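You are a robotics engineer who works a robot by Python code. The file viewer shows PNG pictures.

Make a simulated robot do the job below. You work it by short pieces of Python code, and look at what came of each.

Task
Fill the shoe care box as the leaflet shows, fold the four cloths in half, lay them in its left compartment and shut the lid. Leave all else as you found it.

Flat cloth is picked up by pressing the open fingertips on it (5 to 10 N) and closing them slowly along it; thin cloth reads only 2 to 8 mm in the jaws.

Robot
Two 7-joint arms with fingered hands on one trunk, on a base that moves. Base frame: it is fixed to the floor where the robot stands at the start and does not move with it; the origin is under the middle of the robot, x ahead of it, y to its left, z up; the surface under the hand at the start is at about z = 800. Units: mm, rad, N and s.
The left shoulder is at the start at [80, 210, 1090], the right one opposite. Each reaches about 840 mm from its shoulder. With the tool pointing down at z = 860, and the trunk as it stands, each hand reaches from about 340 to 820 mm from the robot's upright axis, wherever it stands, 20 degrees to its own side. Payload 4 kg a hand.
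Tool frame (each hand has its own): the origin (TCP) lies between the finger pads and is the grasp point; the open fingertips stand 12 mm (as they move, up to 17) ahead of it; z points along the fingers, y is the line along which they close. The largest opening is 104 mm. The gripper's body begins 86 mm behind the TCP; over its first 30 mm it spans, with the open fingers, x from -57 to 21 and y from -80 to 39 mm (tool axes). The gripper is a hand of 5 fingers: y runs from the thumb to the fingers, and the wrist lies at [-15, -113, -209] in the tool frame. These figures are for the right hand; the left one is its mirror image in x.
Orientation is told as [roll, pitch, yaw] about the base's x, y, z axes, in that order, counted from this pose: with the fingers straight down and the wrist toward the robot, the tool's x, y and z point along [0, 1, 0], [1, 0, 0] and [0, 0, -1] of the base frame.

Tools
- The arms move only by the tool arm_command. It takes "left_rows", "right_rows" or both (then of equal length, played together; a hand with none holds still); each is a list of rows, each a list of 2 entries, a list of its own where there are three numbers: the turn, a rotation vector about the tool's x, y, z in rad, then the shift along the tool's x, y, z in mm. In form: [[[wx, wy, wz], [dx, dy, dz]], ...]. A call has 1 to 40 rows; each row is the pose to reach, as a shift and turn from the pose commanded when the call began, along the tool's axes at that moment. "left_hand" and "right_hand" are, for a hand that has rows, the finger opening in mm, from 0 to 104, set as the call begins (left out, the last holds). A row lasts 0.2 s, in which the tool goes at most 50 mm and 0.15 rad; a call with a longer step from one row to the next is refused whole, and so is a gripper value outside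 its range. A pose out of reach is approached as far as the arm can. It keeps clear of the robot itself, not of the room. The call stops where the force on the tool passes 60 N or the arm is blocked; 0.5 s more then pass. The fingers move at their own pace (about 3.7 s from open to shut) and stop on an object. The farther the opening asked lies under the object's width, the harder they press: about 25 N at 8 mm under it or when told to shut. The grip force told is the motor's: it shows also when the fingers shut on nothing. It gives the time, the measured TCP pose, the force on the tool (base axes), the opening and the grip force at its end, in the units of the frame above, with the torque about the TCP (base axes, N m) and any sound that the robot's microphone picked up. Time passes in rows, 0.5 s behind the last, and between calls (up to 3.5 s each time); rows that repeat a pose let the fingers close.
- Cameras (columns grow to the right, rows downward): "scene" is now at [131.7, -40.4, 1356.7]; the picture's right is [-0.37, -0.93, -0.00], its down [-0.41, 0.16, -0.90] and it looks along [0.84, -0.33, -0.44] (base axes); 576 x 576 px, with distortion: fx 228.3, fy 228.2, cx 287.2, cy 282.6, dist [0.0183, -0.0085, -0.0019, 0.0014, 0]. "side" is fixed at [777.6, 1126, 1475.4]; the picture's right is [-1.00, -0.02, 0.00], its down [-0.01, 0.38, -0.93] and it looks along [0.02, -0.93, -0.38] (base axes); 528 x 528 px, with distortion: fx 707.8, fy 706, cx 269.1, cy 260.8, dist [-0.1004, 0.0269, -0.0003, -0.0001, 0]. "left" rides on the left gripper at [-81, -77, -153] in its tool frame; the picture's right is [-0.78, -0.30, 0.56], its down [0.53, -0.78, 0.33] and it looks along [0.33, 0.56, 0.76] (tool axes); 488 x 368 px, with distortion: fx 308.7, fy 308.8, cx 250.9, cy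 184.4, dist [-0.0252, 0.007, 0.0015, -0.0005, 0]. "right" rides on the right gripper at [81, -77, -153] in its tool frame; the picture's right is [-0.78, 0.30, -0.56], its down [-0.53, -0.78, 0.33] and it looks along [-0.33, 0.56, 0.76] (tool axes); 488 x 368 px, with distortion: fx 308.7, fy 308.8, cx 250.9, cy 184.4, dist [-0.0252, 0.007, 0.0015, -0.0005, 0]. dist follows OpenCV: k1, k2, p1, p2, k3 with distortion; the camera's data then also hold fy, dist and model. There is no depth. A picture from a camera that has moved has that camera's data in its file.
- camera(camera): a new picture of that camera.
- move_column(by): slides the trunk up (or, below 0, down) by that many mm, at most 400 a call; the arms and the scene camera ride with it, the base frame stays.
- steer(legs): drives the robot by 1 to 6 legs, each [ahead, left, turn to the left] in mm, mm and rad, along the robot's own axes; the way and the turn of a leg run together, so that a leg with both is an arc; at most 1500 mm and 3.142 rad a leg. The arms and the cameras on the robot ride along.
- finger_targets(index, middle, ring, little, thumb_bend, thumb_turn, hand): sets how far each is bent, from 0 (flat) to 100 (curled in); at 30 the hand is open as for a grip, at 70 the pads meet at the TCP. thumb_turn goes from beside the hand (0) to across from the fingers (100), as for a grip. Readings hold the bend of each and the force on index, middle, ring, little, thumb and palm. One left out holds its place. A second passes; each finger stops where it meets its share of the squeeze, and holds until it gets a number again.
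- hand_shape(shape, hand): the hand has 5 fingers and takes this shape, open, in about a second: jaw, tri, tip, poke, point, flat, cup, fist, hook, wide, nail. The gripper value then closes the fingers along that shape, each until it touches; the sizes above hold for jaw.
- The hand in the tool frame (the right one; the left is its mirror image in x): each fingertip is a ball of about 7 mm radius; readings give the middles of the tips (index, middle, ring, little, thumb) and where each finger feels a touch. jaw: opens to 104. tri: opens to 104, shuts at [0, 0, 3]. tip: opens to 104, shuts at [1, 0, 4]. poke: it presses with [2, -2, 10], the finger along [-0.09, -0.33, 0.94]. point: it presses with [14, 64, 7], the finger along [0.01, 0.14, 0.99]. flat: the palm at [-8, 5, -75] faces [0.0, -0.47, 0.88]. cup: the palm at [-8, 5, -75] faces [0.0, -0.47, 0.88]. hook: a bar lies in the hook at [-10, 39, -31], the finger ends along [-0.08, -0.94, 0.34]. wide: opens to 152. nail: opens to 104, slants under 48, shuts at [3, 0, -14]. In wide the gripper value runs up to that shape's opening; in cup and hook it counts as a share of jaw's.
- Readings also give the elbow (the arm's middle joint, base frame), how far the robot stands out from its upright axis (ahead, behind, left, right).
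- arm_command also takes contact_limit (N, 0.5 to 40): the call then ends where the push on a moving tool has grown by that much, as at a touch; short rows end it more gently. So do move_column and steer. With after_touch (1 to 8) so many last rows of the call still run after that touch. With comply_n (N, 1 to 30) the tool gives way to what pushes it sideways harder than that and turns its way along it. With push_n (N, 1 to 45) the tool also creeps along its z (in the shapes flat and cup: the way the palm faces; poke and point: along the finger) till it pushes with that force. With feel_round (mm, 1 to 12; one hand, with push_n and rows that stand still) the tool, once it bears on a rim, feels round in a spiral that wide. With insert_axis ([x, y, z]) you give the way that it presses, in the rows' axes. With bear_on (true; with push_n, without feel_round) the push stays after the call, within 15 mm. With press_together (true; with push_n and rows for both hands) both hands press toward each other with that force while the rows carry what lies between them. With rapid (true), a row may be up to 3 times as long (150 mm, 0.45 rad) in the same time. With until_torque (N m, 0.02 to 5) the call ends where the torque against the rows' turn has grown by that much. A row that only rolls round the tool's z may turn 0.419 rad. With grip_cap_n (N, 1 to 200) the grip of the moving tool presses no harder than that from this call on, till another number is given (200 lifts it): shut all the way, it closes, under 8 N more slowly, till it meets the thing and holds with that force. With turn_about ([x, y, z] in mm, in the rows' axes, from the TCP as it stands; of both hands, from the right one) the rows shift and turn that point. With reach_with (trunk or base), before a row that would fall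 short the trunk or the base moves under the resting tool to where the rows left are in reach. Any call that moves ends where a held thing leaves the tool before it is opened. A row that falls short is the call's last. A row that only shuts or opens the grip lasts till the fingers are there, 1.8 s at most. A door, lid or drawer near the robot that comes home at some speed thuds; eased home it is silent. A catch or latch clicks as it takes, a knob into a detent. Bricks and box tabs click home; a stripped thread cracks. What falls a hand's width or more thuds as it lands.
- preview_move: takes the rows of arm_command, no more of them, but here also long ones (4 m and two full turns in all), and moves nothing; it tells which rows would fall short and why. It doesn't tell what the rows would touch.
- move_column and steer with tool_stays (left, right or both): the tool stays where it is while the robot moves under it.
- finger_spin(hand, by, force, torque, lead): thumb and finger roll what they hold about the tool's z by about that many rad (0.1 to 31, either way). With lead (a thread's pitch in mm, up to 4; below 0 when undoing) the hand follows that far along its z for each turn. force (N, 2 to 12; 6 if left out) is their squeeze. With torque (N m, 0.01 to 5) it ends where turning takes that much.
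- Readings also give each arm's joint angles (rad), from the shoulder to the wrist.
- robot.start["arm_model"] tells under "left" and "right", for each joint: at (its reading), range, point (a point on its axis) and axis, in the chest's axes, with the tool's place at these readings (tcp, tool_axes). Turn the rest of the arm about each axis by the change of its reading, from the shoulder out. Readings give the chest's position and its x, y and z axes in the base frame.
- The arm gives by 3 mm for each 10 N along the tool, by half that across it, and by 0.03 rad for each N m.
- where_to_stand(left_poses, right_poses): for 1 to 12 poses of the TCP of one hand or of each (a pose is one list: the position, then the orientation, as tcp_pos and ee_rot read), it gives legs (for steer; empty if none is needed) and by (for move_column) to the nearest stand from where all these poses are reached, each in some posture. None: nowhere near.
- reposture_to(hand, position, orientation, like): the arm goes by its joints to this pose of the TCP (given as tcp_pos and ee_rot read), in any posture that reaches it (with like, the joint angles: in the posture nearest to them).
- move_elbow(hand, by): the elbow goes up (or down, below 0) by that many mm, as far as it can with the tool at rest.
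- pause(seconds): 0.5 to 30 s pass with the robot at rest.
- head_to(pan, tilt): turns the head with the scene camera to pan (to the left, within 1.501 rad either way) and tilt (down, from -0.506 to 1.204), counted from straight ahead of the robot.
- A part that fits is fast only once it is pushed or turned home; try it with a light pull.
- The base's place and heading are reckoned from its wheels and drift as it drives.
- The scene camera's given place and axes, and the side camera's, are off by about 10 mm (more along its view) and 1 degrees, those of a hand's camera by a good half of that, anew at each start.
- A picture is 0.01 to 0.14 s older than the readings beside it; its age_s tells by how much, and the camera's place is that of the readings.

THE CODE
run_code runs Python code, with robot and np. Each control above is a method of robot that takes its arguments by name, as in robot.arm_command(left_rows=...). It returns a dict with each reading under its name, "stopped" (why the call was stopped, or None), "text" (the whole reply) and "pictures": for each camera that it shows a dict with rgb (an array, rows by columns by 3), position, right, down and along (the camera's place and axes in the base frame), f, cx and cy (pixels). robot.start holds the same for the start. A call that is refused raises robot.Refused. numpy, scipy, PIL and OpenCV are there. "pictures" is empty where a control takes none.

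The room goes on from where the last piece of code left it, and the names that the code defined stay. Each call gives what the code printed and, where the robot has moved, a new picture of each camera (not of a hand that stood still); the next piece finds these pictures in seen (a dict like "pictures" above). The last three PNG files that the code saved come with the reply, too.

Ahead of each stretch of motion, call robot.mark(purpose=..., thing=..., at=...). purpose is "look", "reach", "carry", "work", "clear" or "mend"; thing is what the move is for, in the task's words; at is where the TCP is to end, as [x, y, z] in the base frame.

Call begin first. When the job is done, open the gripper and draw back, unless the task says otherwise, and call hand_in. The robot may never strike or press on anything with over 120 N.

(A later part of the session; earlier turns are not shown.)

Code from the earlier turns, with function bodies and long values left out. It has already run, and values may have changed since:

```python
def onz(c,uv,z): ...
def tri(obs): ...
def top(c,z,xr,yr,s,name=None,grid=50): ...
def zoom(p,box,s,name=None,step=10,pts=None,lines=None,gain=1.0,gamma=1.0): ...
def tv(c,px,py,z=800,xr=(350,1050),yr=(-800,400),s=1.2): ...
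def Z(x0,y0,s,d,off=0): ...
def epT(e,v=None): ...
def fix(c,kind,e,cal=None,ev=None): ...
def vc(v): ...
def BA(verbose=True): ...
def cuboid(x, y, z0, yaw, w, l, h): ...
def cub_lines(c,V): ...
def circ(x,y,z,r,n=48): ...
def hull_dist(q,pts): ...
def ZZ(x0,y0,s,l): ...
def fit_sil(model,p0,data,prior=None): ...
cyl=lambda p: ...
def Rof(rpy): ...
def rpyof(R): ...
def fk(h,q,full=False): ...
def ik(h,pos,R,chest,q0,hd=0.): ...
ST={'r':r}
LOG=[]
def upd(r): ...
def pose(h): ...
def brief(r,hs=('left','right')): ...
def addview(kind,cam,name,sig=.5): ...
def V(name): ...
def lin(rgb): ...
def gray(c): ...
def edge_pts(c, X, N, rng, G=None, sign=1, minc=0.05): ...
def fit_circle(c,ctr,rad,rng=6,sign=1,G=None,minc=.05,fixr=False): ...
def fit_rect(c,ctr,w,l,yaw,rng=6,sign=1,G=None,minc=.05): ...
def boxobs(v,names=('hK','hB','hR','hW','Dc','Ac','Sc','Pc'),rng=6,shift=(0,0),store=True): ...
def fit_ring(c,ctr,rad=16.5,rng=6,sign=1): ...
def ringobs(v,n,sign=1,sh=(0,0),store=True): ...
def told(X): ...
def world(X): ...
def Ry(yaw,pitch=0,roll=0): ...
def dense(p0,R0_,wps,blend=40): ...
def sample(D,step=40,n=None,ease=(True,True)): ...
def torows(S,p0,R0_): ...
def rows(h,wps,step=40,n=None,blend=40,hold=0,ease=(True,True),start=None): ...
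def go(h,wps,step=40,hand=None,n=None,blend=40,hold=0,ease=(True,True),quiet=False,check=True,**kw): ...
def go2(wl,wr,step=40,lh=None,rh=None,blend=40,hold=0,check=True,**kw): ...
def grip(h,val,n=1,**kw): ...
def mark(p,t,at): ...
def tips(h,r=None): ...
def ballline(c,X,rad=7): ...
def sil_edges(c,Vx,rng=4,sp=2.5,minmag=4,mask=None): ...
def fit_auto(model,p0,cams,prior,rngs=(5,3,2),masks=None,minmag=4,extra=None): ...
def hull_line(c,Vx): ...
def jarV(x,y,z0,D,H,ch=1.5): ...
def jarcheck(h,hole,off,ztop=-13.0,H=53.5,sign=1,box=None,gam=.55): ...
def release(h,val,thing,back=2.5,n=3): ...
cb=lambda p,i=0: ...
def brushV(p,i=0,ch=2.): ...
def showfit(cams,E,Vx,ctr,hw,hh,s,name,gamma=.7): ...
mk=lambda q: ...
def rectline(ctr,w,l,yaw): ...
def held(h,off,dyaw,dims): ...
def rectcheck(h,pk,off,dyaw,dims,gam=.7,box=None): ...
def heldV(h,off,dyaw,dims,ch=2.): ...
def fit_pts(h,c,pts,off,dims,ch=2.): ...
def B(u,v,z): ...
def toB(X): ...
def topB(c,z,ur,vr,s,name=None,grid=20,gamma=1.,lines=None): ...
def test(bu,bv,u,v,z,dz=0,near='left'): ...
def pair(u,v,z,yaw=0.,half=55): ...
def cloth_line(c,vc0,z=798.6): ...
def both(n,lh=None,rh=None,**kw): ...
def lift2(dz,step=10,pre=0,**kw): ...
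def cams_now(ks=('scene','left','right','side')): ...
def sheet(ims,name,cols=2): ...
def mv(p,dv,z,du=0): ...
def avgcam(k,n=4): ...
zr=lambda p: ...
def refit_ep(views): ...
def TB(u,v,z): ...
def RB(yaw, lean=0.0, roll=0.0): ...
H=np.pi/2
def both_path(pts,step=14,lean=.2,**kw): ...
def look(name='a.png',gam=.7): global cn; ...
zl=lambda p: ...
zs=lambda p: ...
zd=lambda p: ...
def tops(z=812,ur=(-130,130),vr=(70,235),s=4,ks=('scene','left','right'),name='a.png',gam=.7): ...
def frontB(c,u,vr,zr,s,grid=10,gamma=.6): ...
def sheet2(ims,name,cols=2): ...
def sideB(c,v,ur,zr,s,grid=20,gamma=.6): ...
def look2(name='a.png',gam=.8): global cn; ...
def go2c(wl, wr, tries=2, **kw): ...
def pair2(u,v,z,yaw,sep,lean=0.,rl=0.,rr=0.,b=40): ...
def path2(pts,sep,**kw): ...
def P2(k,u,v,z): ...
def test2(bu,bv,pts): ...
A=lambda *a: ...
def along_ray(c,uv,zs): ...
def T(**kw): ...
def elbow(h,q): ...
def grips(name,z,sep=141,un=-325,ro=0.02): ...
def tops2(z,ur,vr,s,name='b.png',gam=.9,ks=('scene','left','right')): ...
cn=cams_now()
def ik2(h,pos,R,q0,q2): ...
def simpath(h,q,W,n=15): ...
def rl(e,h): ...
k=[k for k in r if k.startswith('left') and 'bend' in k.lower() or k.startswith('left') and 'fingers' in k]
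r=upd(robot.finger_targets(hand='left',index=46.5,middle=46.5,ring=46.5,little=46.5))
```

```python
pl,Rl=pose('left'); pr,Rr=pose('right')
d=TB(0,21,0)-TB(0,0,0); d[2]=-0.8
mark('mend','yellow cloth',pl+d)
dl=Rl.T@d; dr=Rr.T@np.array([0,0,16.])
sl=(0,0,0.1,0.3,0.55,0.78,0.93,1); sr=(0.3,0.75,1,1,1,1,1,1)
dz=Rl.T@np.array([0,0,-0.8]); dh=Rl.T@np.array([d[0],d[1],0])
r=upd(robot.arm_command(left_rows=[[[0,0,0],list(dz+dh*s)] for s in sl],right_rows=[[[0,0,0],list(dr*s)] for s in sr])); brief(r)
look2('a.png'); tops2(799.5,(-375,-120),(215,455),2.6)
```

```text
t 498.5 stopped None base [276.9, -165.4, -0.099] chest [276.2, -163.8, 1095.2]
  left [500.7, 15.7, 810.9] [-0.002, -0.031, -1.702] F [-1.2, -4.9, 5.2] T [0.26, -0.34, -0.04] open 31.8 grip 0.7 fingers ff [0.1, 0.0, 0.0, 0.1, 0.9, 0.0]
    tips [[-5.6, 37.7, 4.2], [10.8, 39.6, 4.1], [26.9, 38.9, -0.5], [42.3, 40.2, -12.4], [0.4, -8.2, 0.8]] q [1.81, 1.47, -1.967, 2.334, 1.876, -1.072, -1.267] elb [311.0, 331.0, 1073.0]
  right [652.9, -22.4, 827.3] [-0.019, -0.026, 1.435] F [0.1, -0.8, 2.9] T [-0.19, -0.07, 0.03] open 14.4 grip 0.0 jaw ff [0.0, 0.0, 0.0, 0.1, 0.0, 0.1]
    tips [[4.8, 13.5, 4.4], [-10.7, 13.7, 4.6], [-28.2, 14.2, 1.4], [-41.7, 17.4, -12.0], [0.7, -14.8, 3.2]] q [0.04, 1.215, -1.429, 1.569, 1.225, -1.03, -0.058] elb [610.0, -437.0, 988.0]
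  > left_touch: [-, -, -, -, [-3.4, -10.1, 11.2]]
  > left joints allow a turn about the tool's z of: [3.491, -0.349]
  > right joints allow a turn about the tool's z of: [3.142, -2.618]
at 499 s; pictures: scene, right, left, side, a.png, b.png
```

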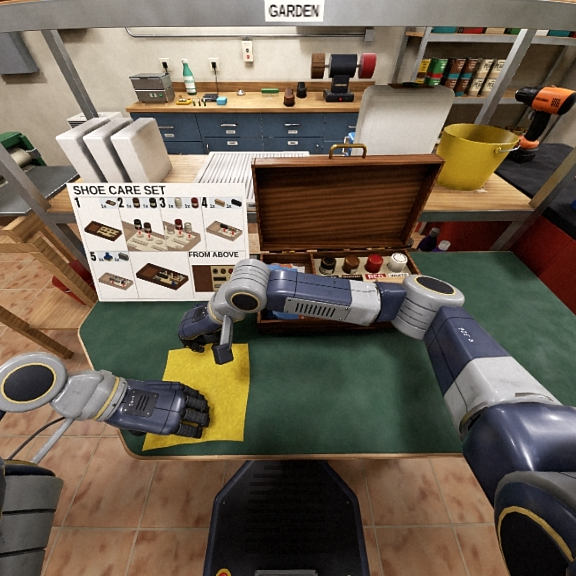

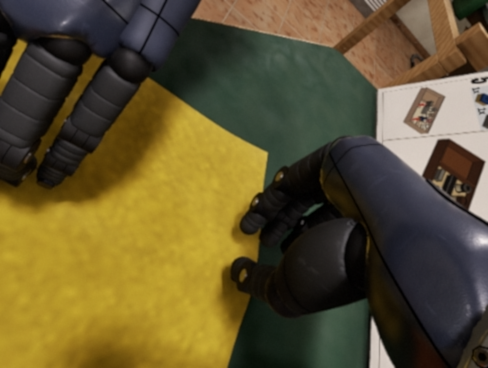

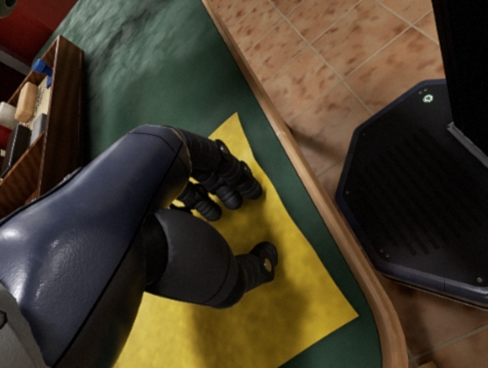

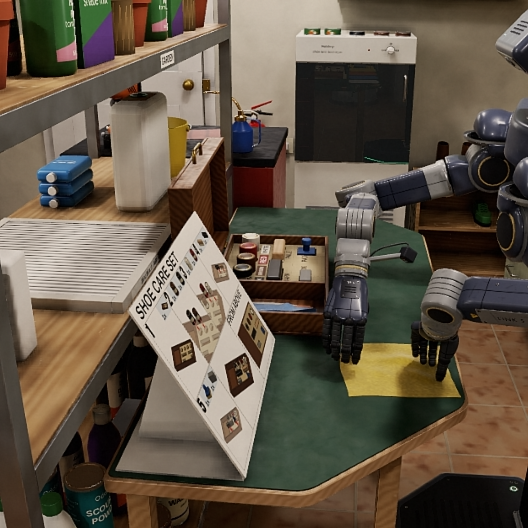

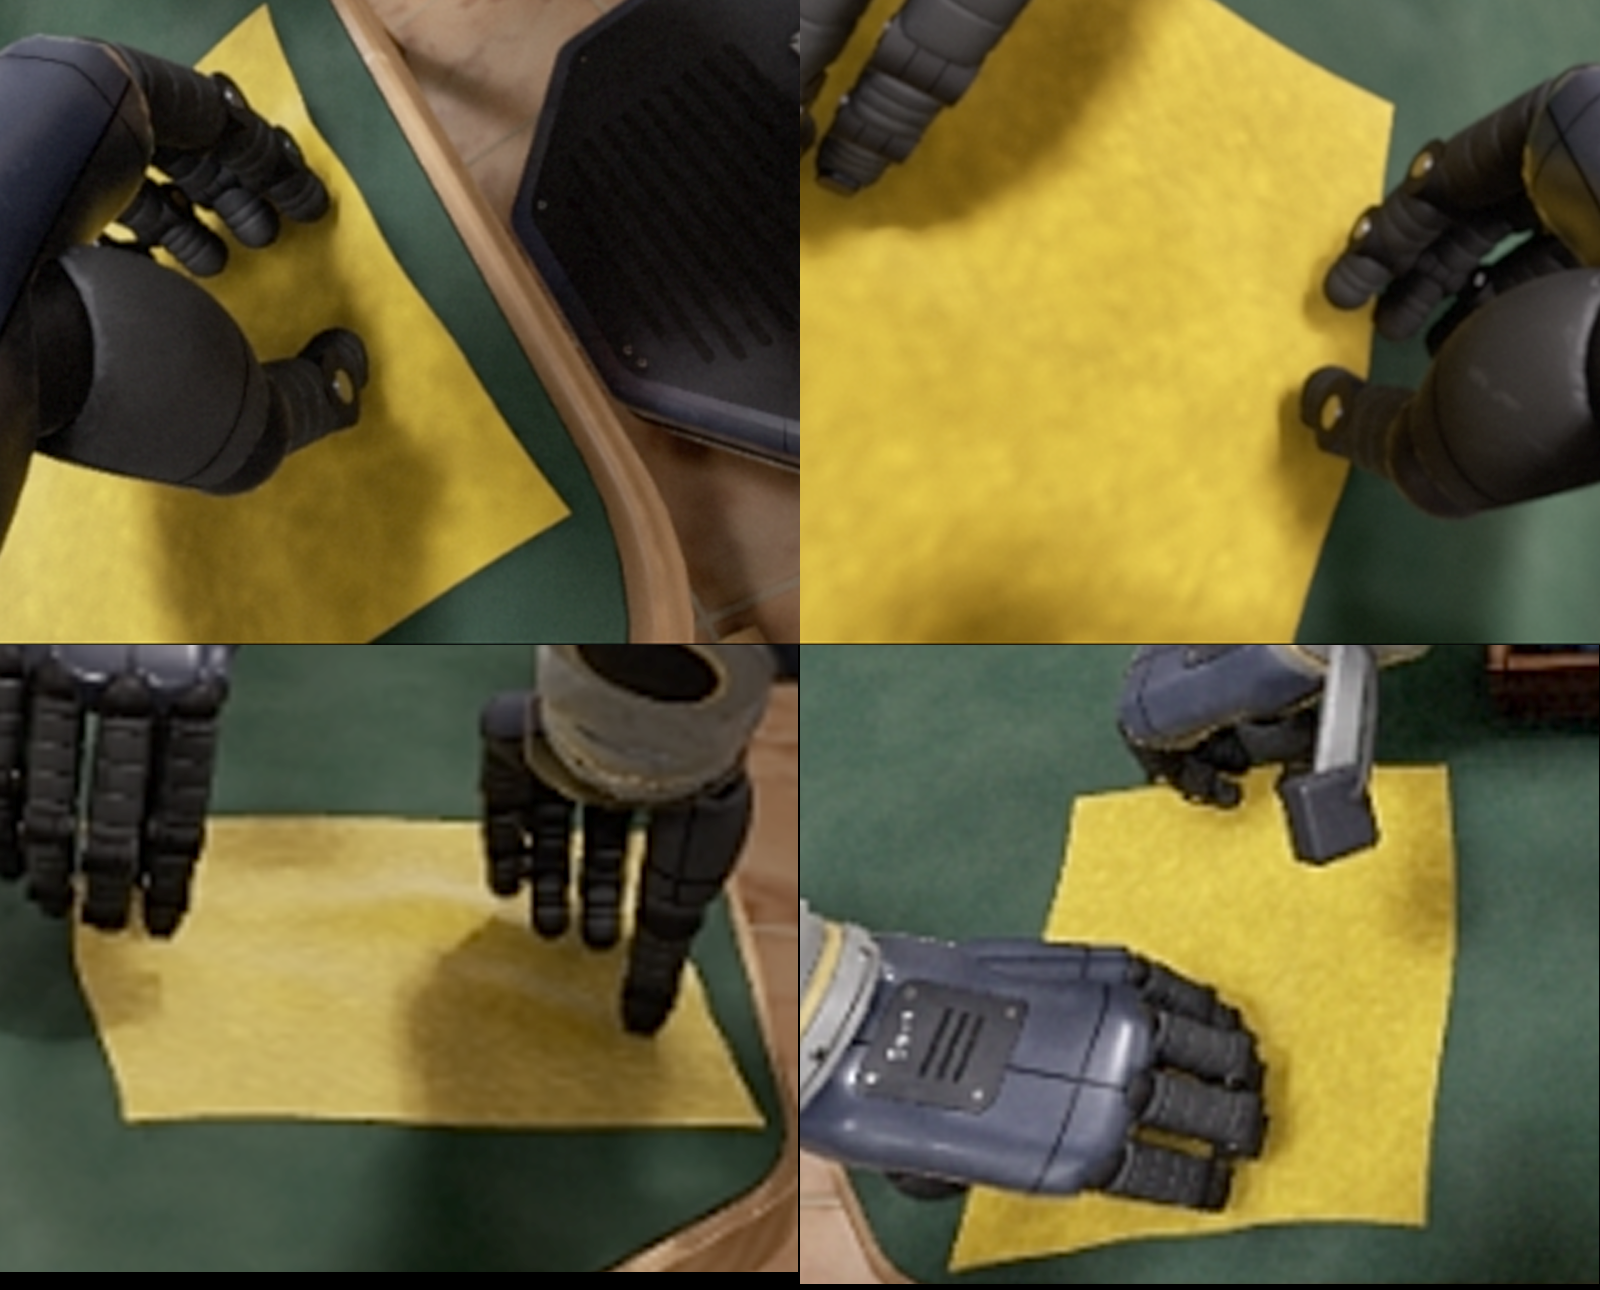

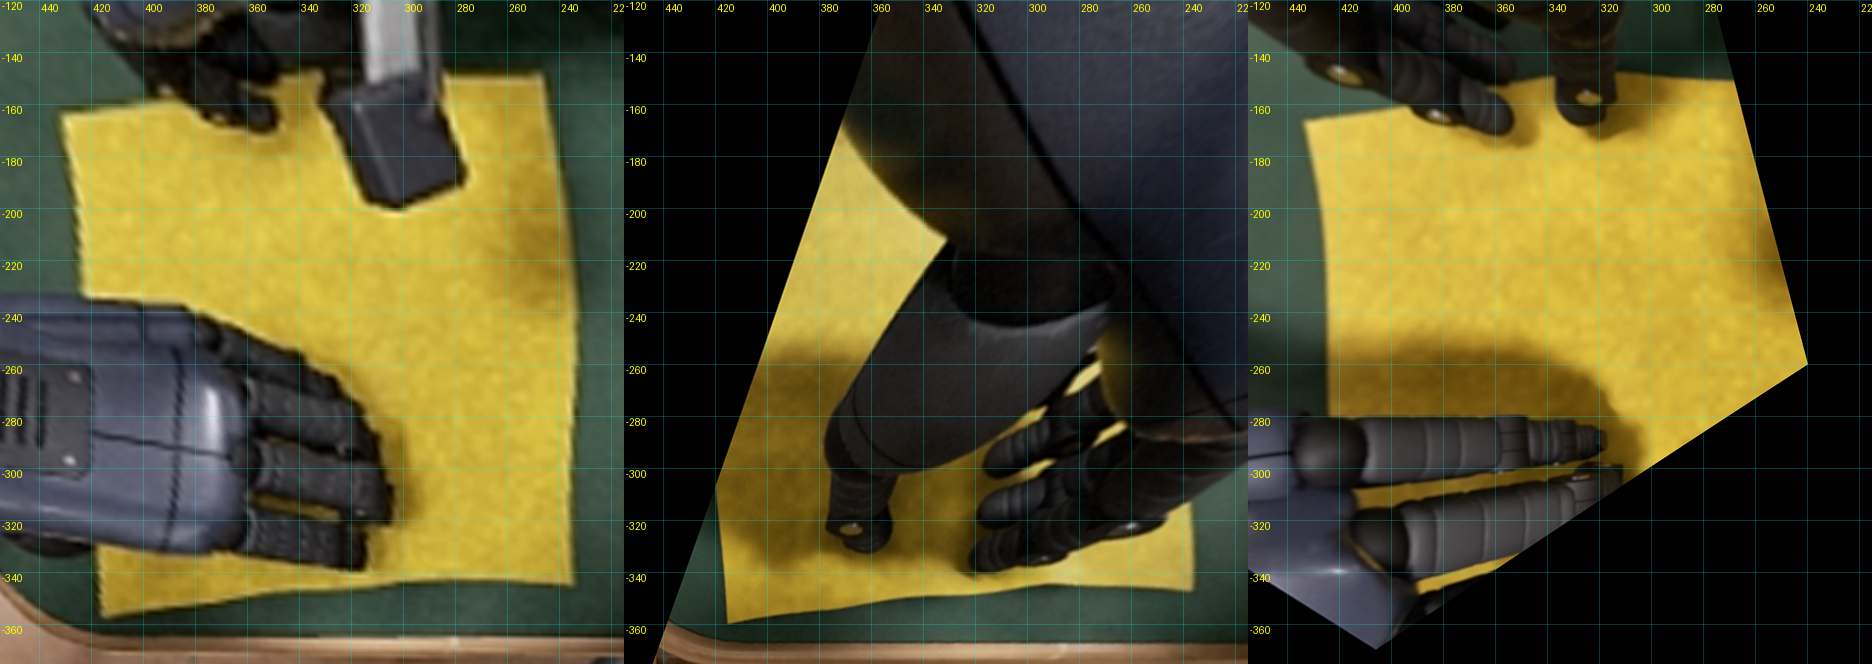

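```python
YW=0.07; NL=(-324.5,325.5); FR=(-173,338.5)
mark('mend','yellow cloth',TB(NL[0],NL[1],814))
pl=toB(world(pose('left')[0]))
wl=[(TB(pl[0],pl[1],823),RB(-H-.04,0,.02),5),(TB(NL[0],NL[1],825),RB(-H+YW,0,-.006),5),(TB(NL[0],NL[1],816),RB(-H+YW,0,-.006))]
wr=[(TB(FR[0],FR[1],826),RB(H+YW,.02,-.01),5),(TB(FR[0],FR[1],816),RB(H+YW,.02,-.01))]
r=go2(wl,wr,step=9,lh=48,rh=48)
for h in ('left','right'): print(rl(r,h))
look2('a.png'); tops2(799.5,(-375,-120),(215,455),2.6)
```

```text
rows 9
t 500.6 stopped None base [276.9, -165.4, -0.097] chest [276.4, -163.3, 1095.1]
  left [499.9, -15.1, 815.2] [0.002, 0.005, -1.585] F [-0.9, 0.5, 0.4] T [0.02, -0.11, -0.01] open 48.4 grip 0.1 jaw ff [0.1, 0.1, 0.0, 0.1, 0.0, 0.0]
    tips [[-5.8, 30.7, 3.3], [11.2, 31.7, 4.0], [27.4, 31.2, -0.5], [42.0, 33.7, -11.9], [1.2, -32.3, 2.8]] q [1.677, 1.559, -2.021, 2.443, 1.726, -0.84, -0.935] elb [351.0, 337.0, 1100.0]
  right [651.3, -15.8, 815.7] [-0.021, -0.012, 1.553] F [1.0, -1.8, 4.5] T [-0.05, 0.11, 0.27] open 47.8 grip 0.1 jaw ff [0.0, 0.1, 0.0, 0.0, 0.0, 0.0]
    tips [[6.5, 31.5, 4.8], [-11.5, 31.7, 3.4], [-28.0, 32.4, 0.2], [-42.4, 33.5, -12.2], [-0.1, -32.0, 3.3]] q [0.003, 1.203, -1.421, 1.494, 1.312, -1.033, -0.241] elb [610.0, -427.0, 984.0]
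  > left joints allow a turn about the tool's z of: [3.84, -0.175]
  > right joints allow a turn about the tool's z of: [1.745, -2.094]
l z815.2 rot[0.002, 0.005] F[-0.9, 0.5, 0.4] Tx0.02 op48.4 tipz[811.7, 811.1, 815.6, 812.6] y30.7,-32.3 ff[0.1, 0.1, 0.0]
r z815.7 rot[-0.021, -0.012] F[1.0, -1.8, 4.5] Tx-0.05 op47.8 tipz[811.1, 812.9, 816.5, 812.0] y31.5,-32.0 ff[0.0, 0.1, 0.0]
at 501 s; pictures: scene, right, left, side, a.png, b.png
```

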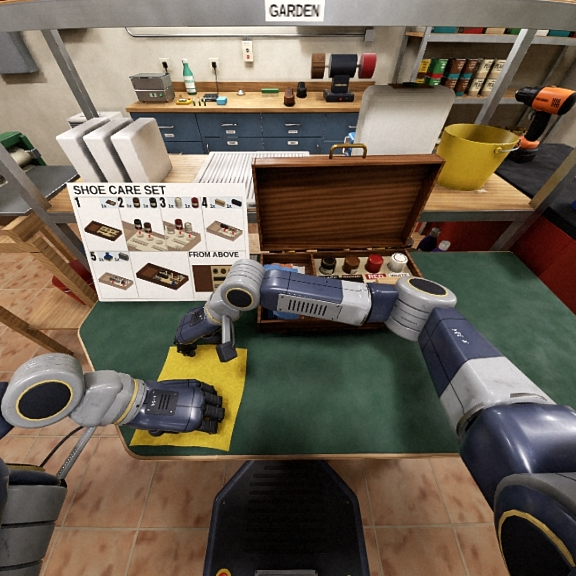

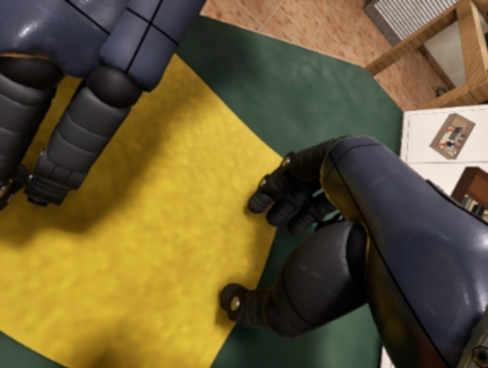

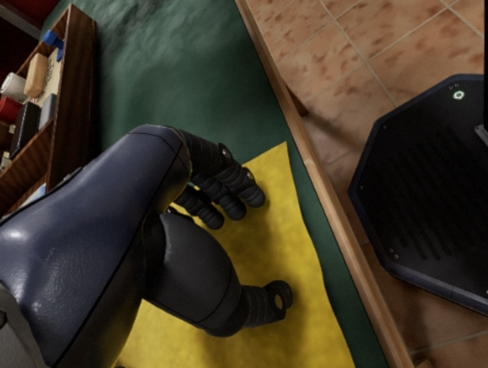

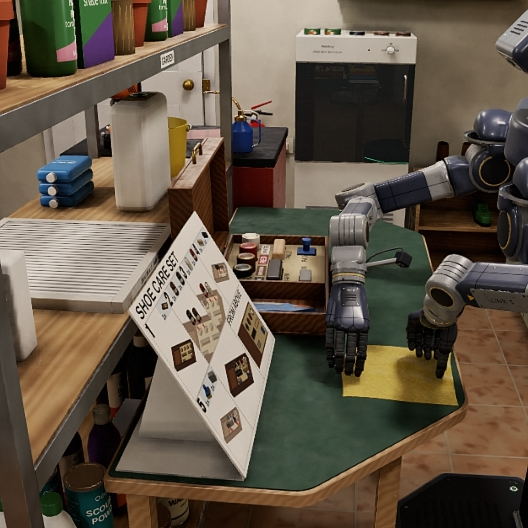

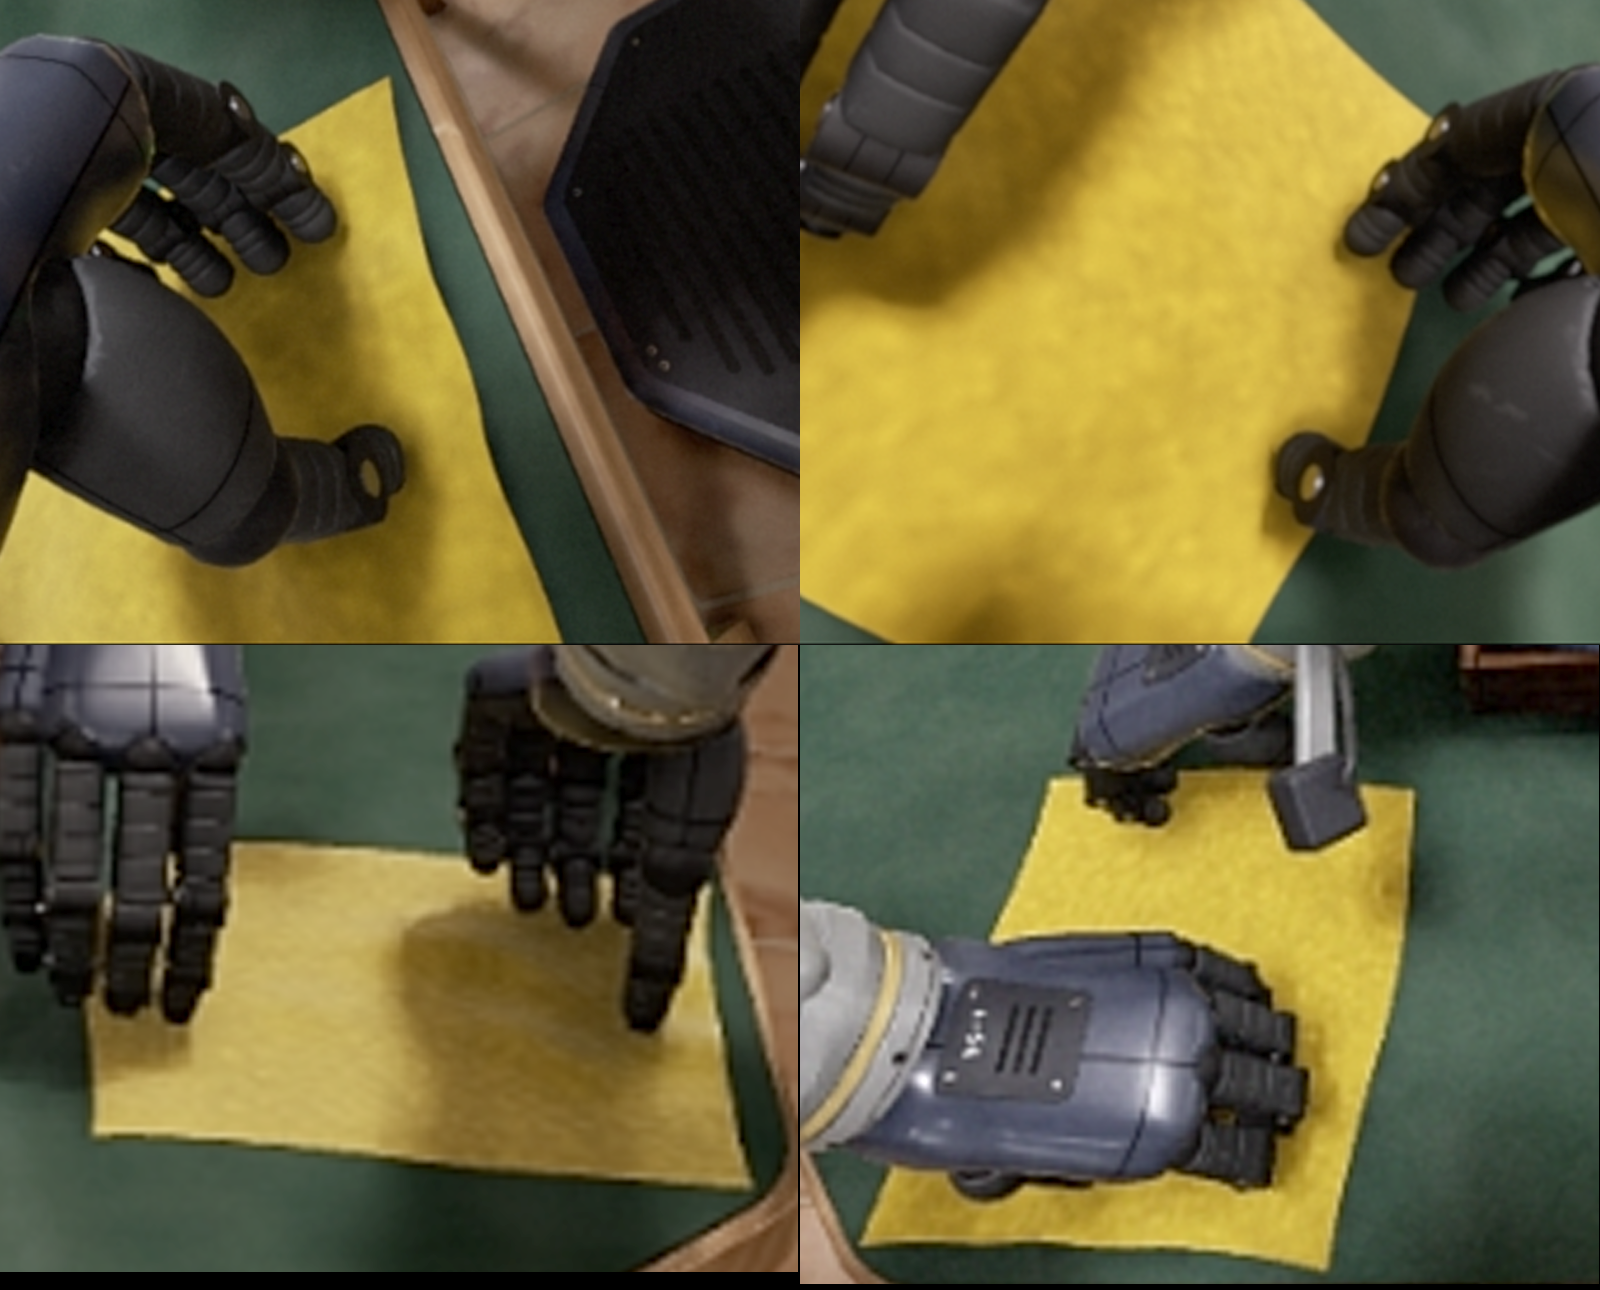

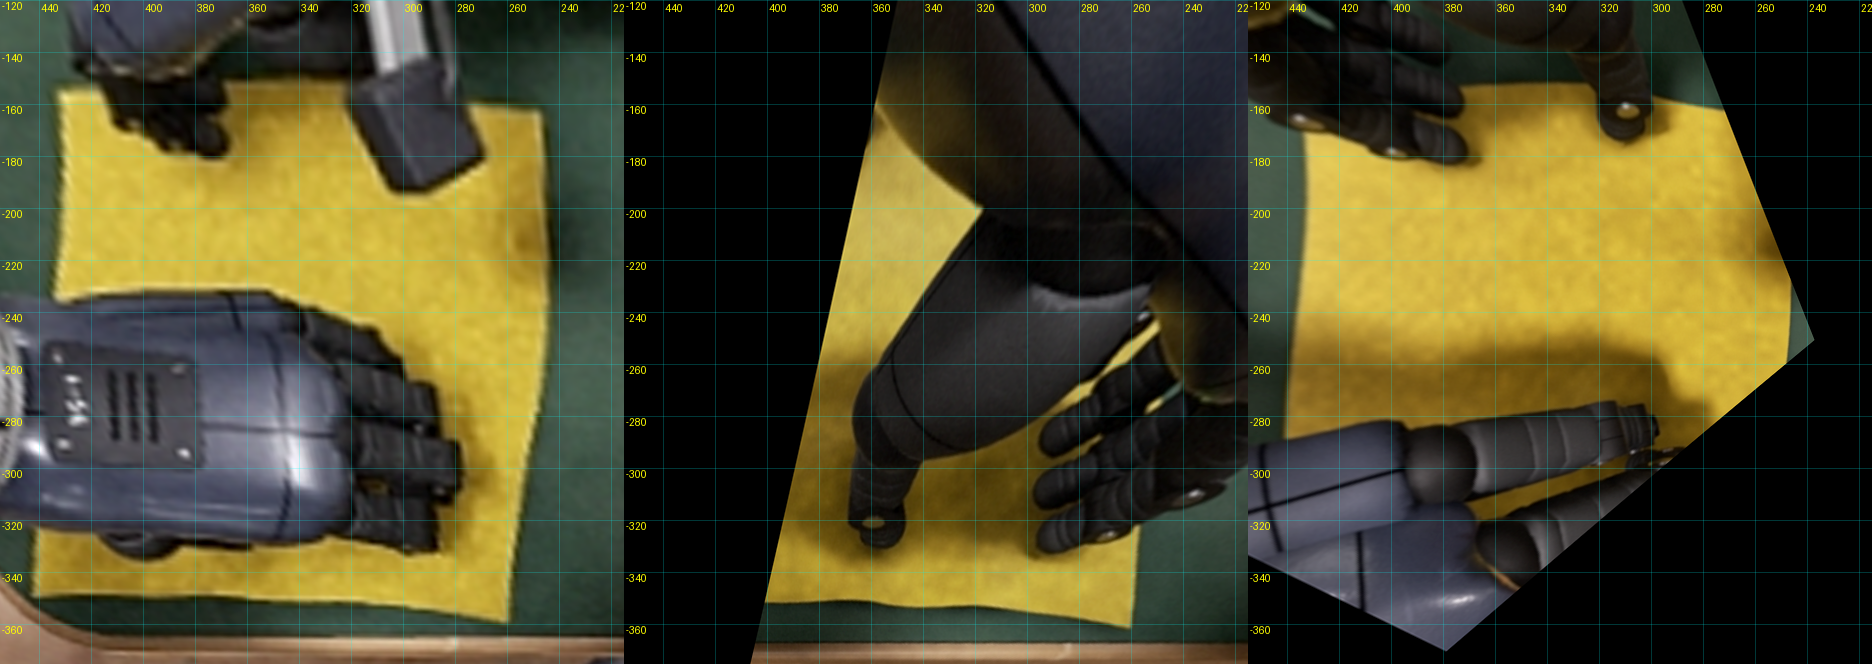

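```python
YW=-0.06; NL=(-329,350); FR=(-177,340.5)
mark('reach','yellow cloth',TB(NL[0],NL[1],813))
wl=[(TB(-325,328,823),RB(-H+.05,0,-.006),5),(TB(NL[0],NL[1]-2,823),RB(-H+YW,0,-.006),5),(TB(NL[0],NL[1],814),RB(-H+YW,0,-.006))]
wr=[(TB(-175,339.5,821),RB(H,.01,-.008),4),(TB(FR[0],FR[1],814),RB(H+YW,.0,-.006))]
r=go2(wl,wr,step=10)
for h in ('left','right'): print(rl(r,h))
mark('work','yellow cloth',TB(NL[0],NL[1],812))
r=both(4,push_n=10)
for h in ('left','right'): print(rl(r,h))
look2('a.png'); tops2(799.5,(-375,-120),(215,455),2.6)
```

```text
rows 8
t 502.7 stopped None base [276.9, -165.4, -0.097] chest [276.4, -163.2, 1095.3]
  left [497.3, 8.8, 813.8] [0.0, 0.007, -1.714] F [-1.1, 0.1, 1.0] T [0.03, -0.25, -0.01] open 48.4 grip 0.0 jaw ff [0.0, 0.0, 0.1, 0.0, 0.1, 0.0]
    tips [[-5.8, 30.7, 3.3], [11.2, 31.7, 4.0], [27.4, 31.2, -0.5], [42.0, 33.7, -11.9], [1.2, -32.3, 2.8]] q [1.735, 1.553, -1.984, 2.379, 1.861, -0.979, -1.194] elb [333.0, 335.0, 1098.0]
  right [647.5, -13.4, 814.1] [-0.004, -0.005, 1.435] F [0.1, 0.8, 1.8] T [-0.2, -0.01, 0.04] open 47.8 grip 0.1 jaw ff [0.0, 0.1, 0.0, 0.1, 0.1, 0.1]
    tips [[6.5, 31.5, 4.8], [-11.5, 31.7, 3.4], [-28.0, 32.4, 0.2], [-42.4, 33.5, -12.2], [-0.1, -32.0, 3.3]] q [0.002, 1.208, -1.45, 1.531, 1.223, -1.018, -0.044] elb [611.0, -426.0, 987.0]
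  > left joints allow a turn about the tool's z of: [3.491, -0.349]
  > right joints allow a turn about the tool's z of: [1.92, -2.094]
l z813.8 rot[0.0, 0.007] F[-1.1, 0.1, 1.0] Tx0.03 op48.4 tipz[810.3, 809.6, 814.1, 811.2] y30.7,-32.3 ff[0.0, 0.0, 0.1]
r z814.1 rot[-0.004, -0.005] F[0.1, 0.8, 1.8] Tx-0.20 op47.8 tipz[809.4, 810.9, 814.2, 810.6] y31.5,-32.0 ff[0.0, 0.1, 0.1]
t 503.6 stopped None base [276.9, -165.4, -0.097] chest [275.3, -163.6, 1095.7]
  left [496.8, 7.7, 811.6] [0.0, 0.0, -1.712] F [-0.5, 2.1, 10.3] T [-0.35, -0.03, -0.01] open 48.2 grip 0.0 jaw ff [0.0, 0.0, 0.0, 0.0, 0.1, 0.0]
    tips [[-6.0, 29.3, 3.9], [10.6, 30.1, 4.2], [27.4, 31.2, -0.5], [42.0, 33.7, -11.9], [1.2, -32.3, 2.8]] q [1.735, 1.541, -1.998, 2.372, 1.857, -0.976, -1.204] elb [333.0, 335.0, 1095.0]
  right [647.8, -13.4, 811.7] [-0.004, -0.003, 1.433] F [-0.1, 0.4, 9.4] T [-0.42, 0.03, -0.01] open 48.2 grip 0.1 jaw ff [0.0, 0.0, 0.1, 0.0, 0.0, 0.1]
    tips [[6.5, 31.5, 4.8], [-11.5, 31.7, 3.4], [-28.0, 32.4, 0.2], [-42.4, 33.5, -12.2], [-0.1, -32.0, 3.3]] q [-0.002, 1.203, -1.452, 1.524, 1.22, -1.016, -0.047] elb [611.0, -426.0, 986.0]
  > left joints allow a turn about the tool's z of: [3.491, -0.349]
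  > right joints allow a turn about the tool's z of: [1.92, -2.094]
l z811.6 rot[0.0, 0.0] F[-0.5, 2.1, 10.3] Tx-0.35 op48.2 tipz[807.7, 807.4, 812.1, 808.8] y29.3,-32.3 ff[0.0, 0.0, 0.1]
r z811.7 rot[-0.004, -0.003] F[-0.1, 0.4, 9.4] Tx-0.42 op48.2 tipz[807.0, 808.4, 811.7, 808.3] y31.5,-32.0 ff[0.0, 0.0, 0.0]
at 504 s; pictures: scene, right, left, side, a.png, b.png
```

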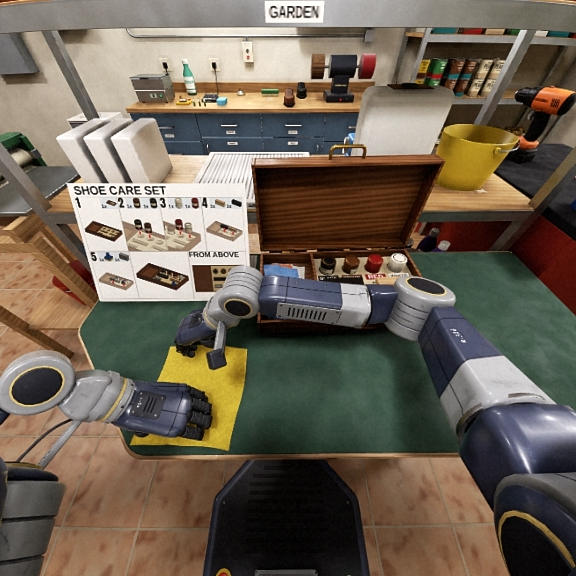

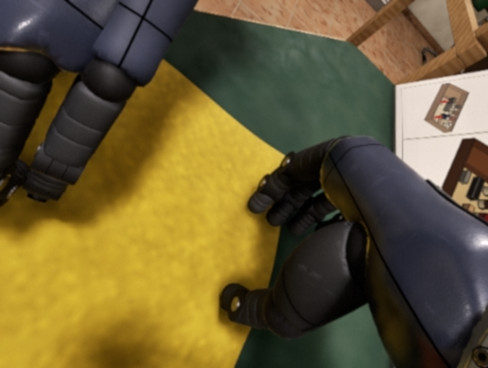

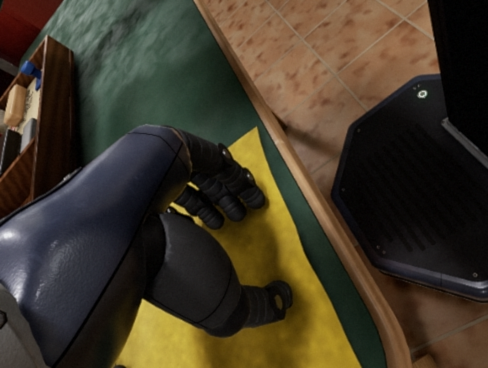

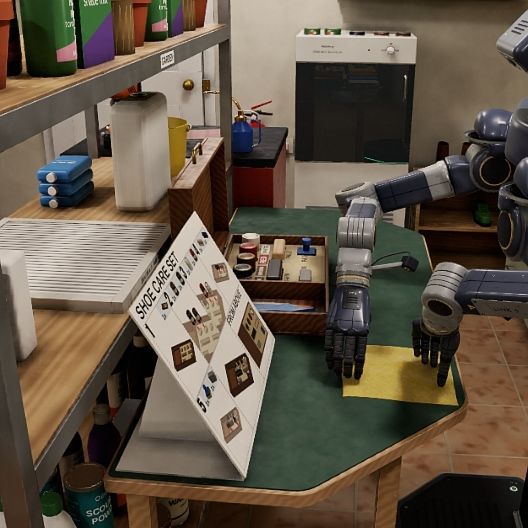

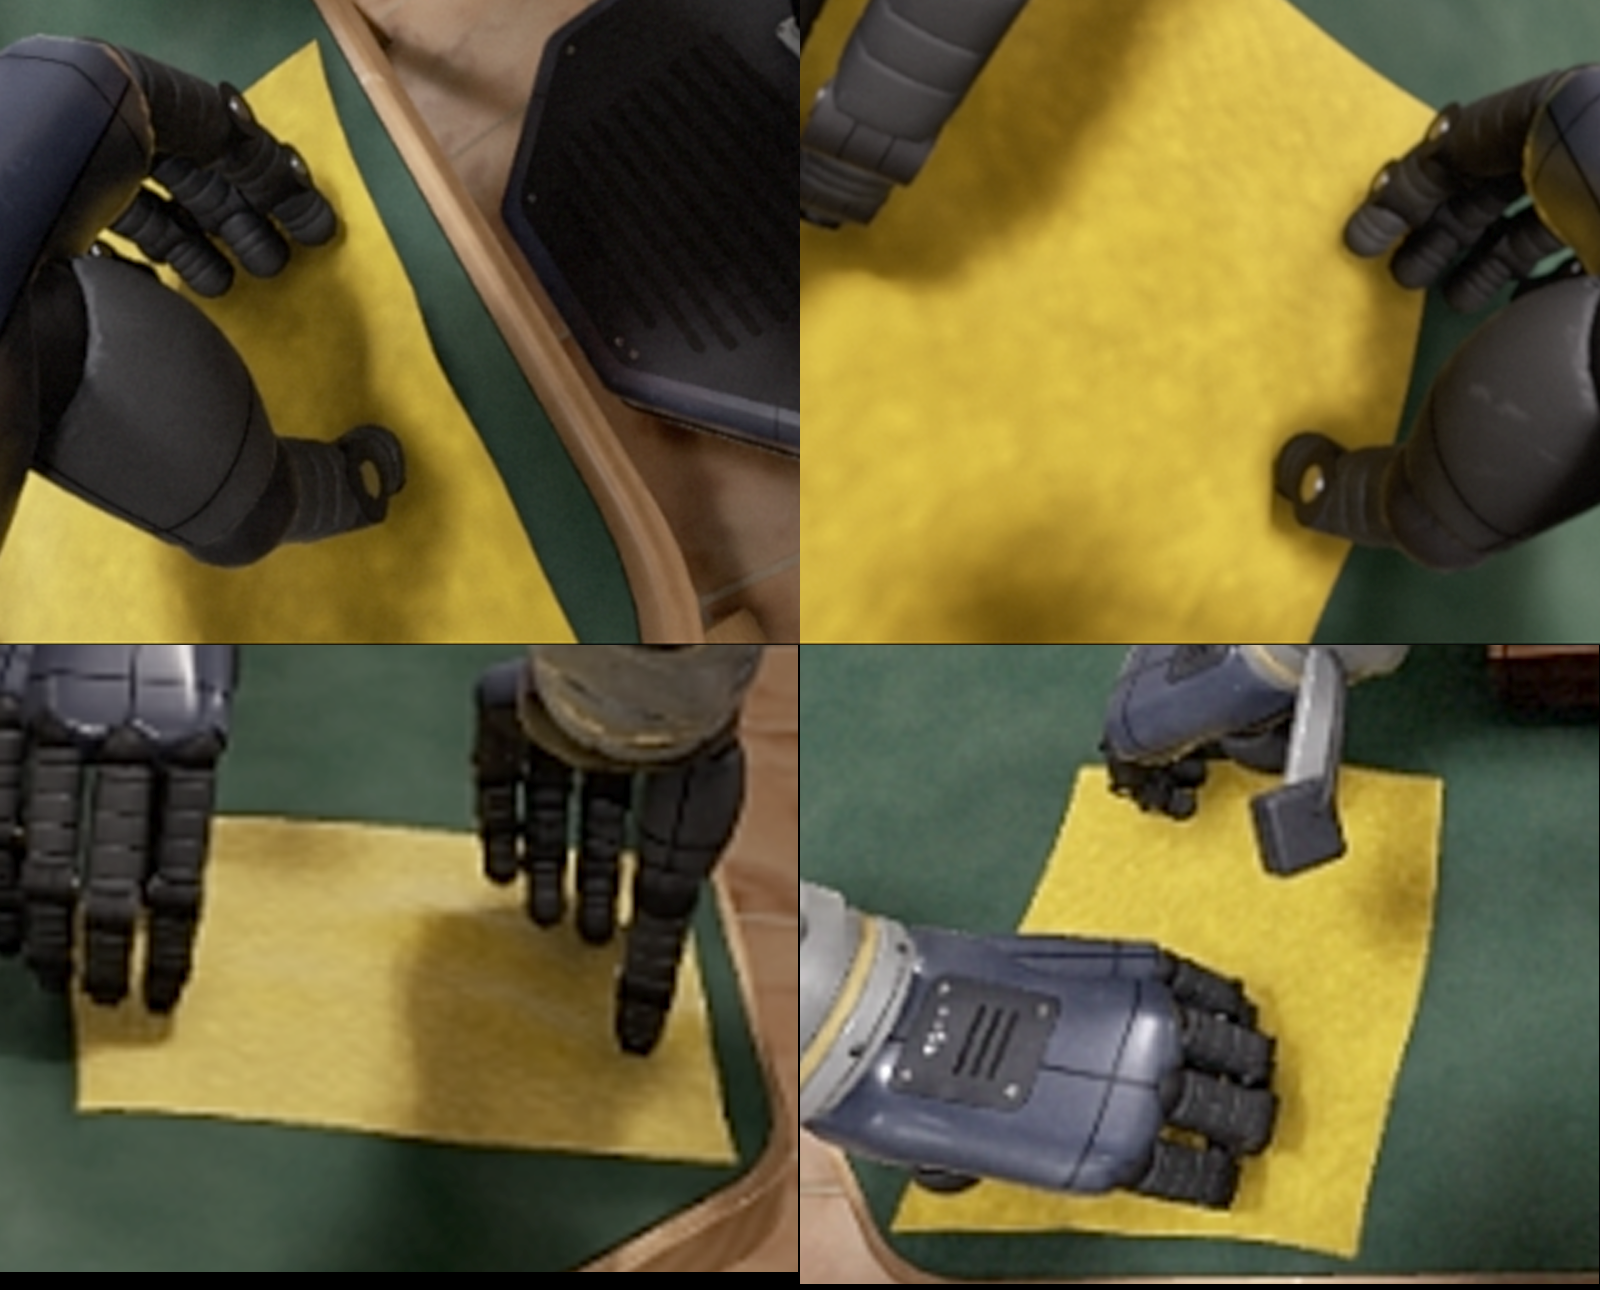

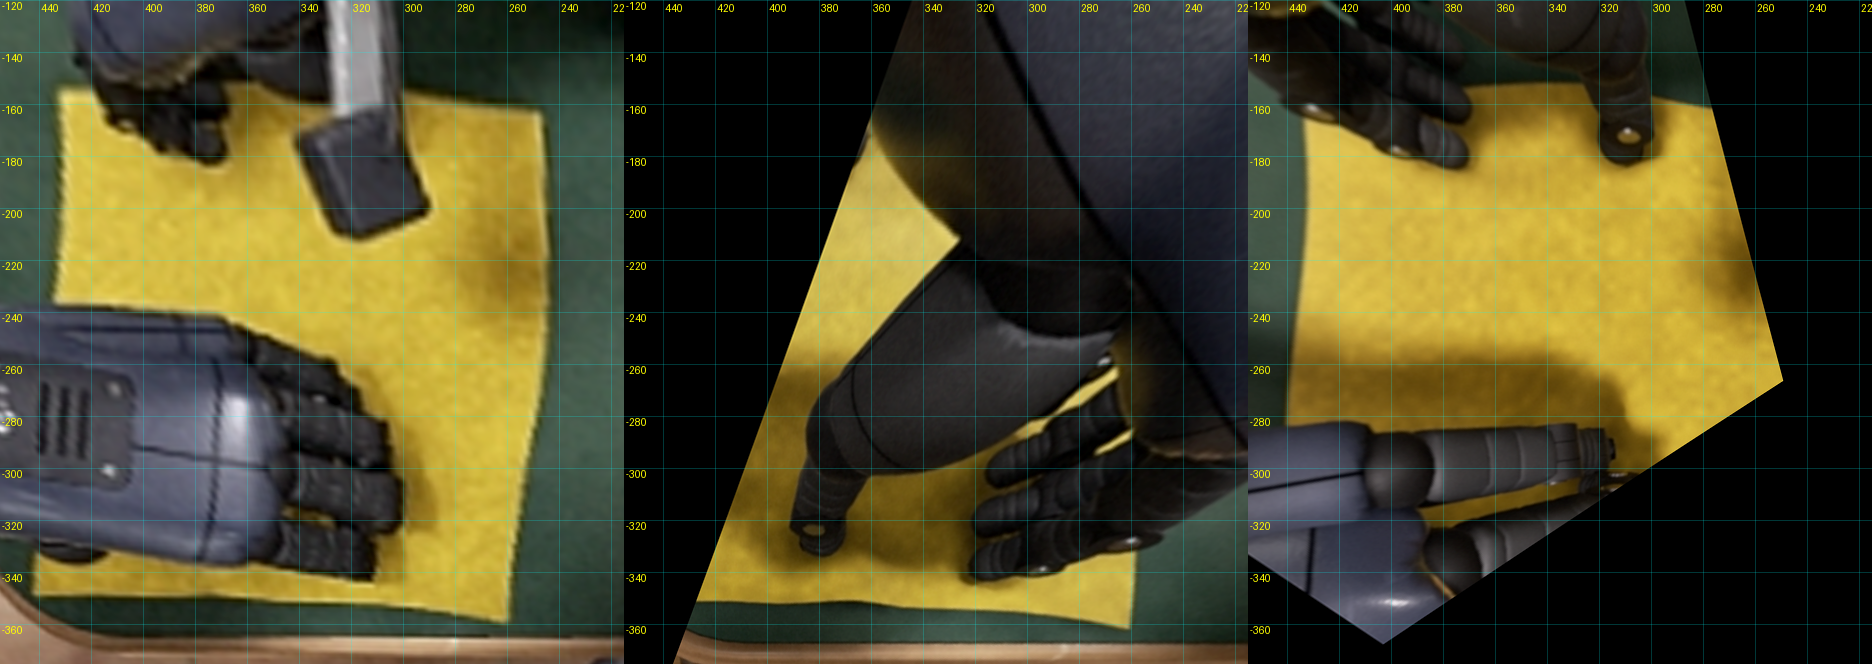

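```python
def rollrow(h,a):
    p,R=pose(h); ax=RB(0)@np.zeros(3) if False else (TB(1,0,0)-TB(0,0,0)); w=R.T@(-a*ax); return [list(w),[0,0,0]]
r=upd(robot.arm_command(left_rows=[rollrow('left',0.007)]*2,right_rows=[rollrow('right',0.010)]*2,push_n=10))
for h in ('left','right'): print(rl(r,h))
r=both(4,lh=33,rh=33,push_n=10)
for h in ('left','right'): print(rl(r,h))
look2('a.png'); tops2(799.5,(-375,-120),(215,455),2.6)
```

```text
l z811.9 rot[0.0, -0.002] F[-0.6, 3.2, 10.3] Tx-0.40 op47.2 tipz[808.1, 806.4, 812.5, 809.0] y29.3,-32.3 ff[0.2, 0.1, 0.0]
r z811.7 rot[-0.005, 0.004] F[-1.0, -0.9, 9.2] Tx-0.02 op48.0 tipz[806.7, 807.3, 811.5, 808.5] y31.5,-32.0 ff[0.2, 0.0, 0.0]
t 506.1 stopped stopped in row 3 (right hand): the held thing left the tool; the commanded pose is now the measured one base [276.9, -165.4, -0.099] chest [276.0, -163.4, 1095.3]
  left [497.0, 7.2, 810.9] [-0.004, -0.003, -1.714] F [-1.1, 0.1, 0.1] T [-0.22, -0.24, -0.09] open 19.0 grip 8.6 jaw ff [0.0, 0.0, 0.0, 0.1, 0.0, 0.1]
    tips [[-4.6, 11.7, 2.3], [10.9, 15.6, 3.4], [26.8, 13.2, -0.3], [42.1, 14.4, -12.2], [-1.5, -8.7, 0.1]] q [1.731, 1.538, -1.998, 2.368, 1.857, -0.979, -1.201] elb [334.0, 336.0, 1094.0]
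  right [648.2, -11.7, 811.8] [-0.005, -0.002, 1.433] F [0.5, 0.1, 6.9] T [-0.11, 0.03, 0.01] open 30.4 grip 0.3 jaw ff [0.3, 0.1, 0.0, 0.0, 0.1, 0.1]
    tips [[6.3, 22.9, 4.2], [-11.0, 22.3, 4.2], [-27.6, 24.4, 0.2], [-41.9, 26.5, -11.5], [-0.5, -24.0, 2.9]] q [-0.009, 1.204, -1.449, 1.52, 1.218, -1.019, -0.044] elb [611.0, -424.0, 986.0]
  > left joints allow a turn about the tool's z of: [3.491, -0.349]
  > right joints allow a turn about the tool's z of: [1.745, -2.094]
  > stopped in row 3 (right hand): the held thing left the tool; the commanded pose is now the measured one
l z810.9 rot[-0.004, -0.003] F[-1.1, 0.1, 0.1] Tx-0.22 op19.0 tipz[808.7, 807.5, 811.1, 810.8] y11.7,-8.7 ff[0.0, 0.0, 0.0]
r z811.8 rot[-0.005, -0.002] F[0.5, 0.1, 6.9] Tx-0.11 op30.4 tipz[807.6, 807.7, 811.8, 808.9] y22.9,-24.0 ff[0.3, 0.1, 0.1]
at 506 s; pictures: scene, right, left, side, a.png, b.png
```

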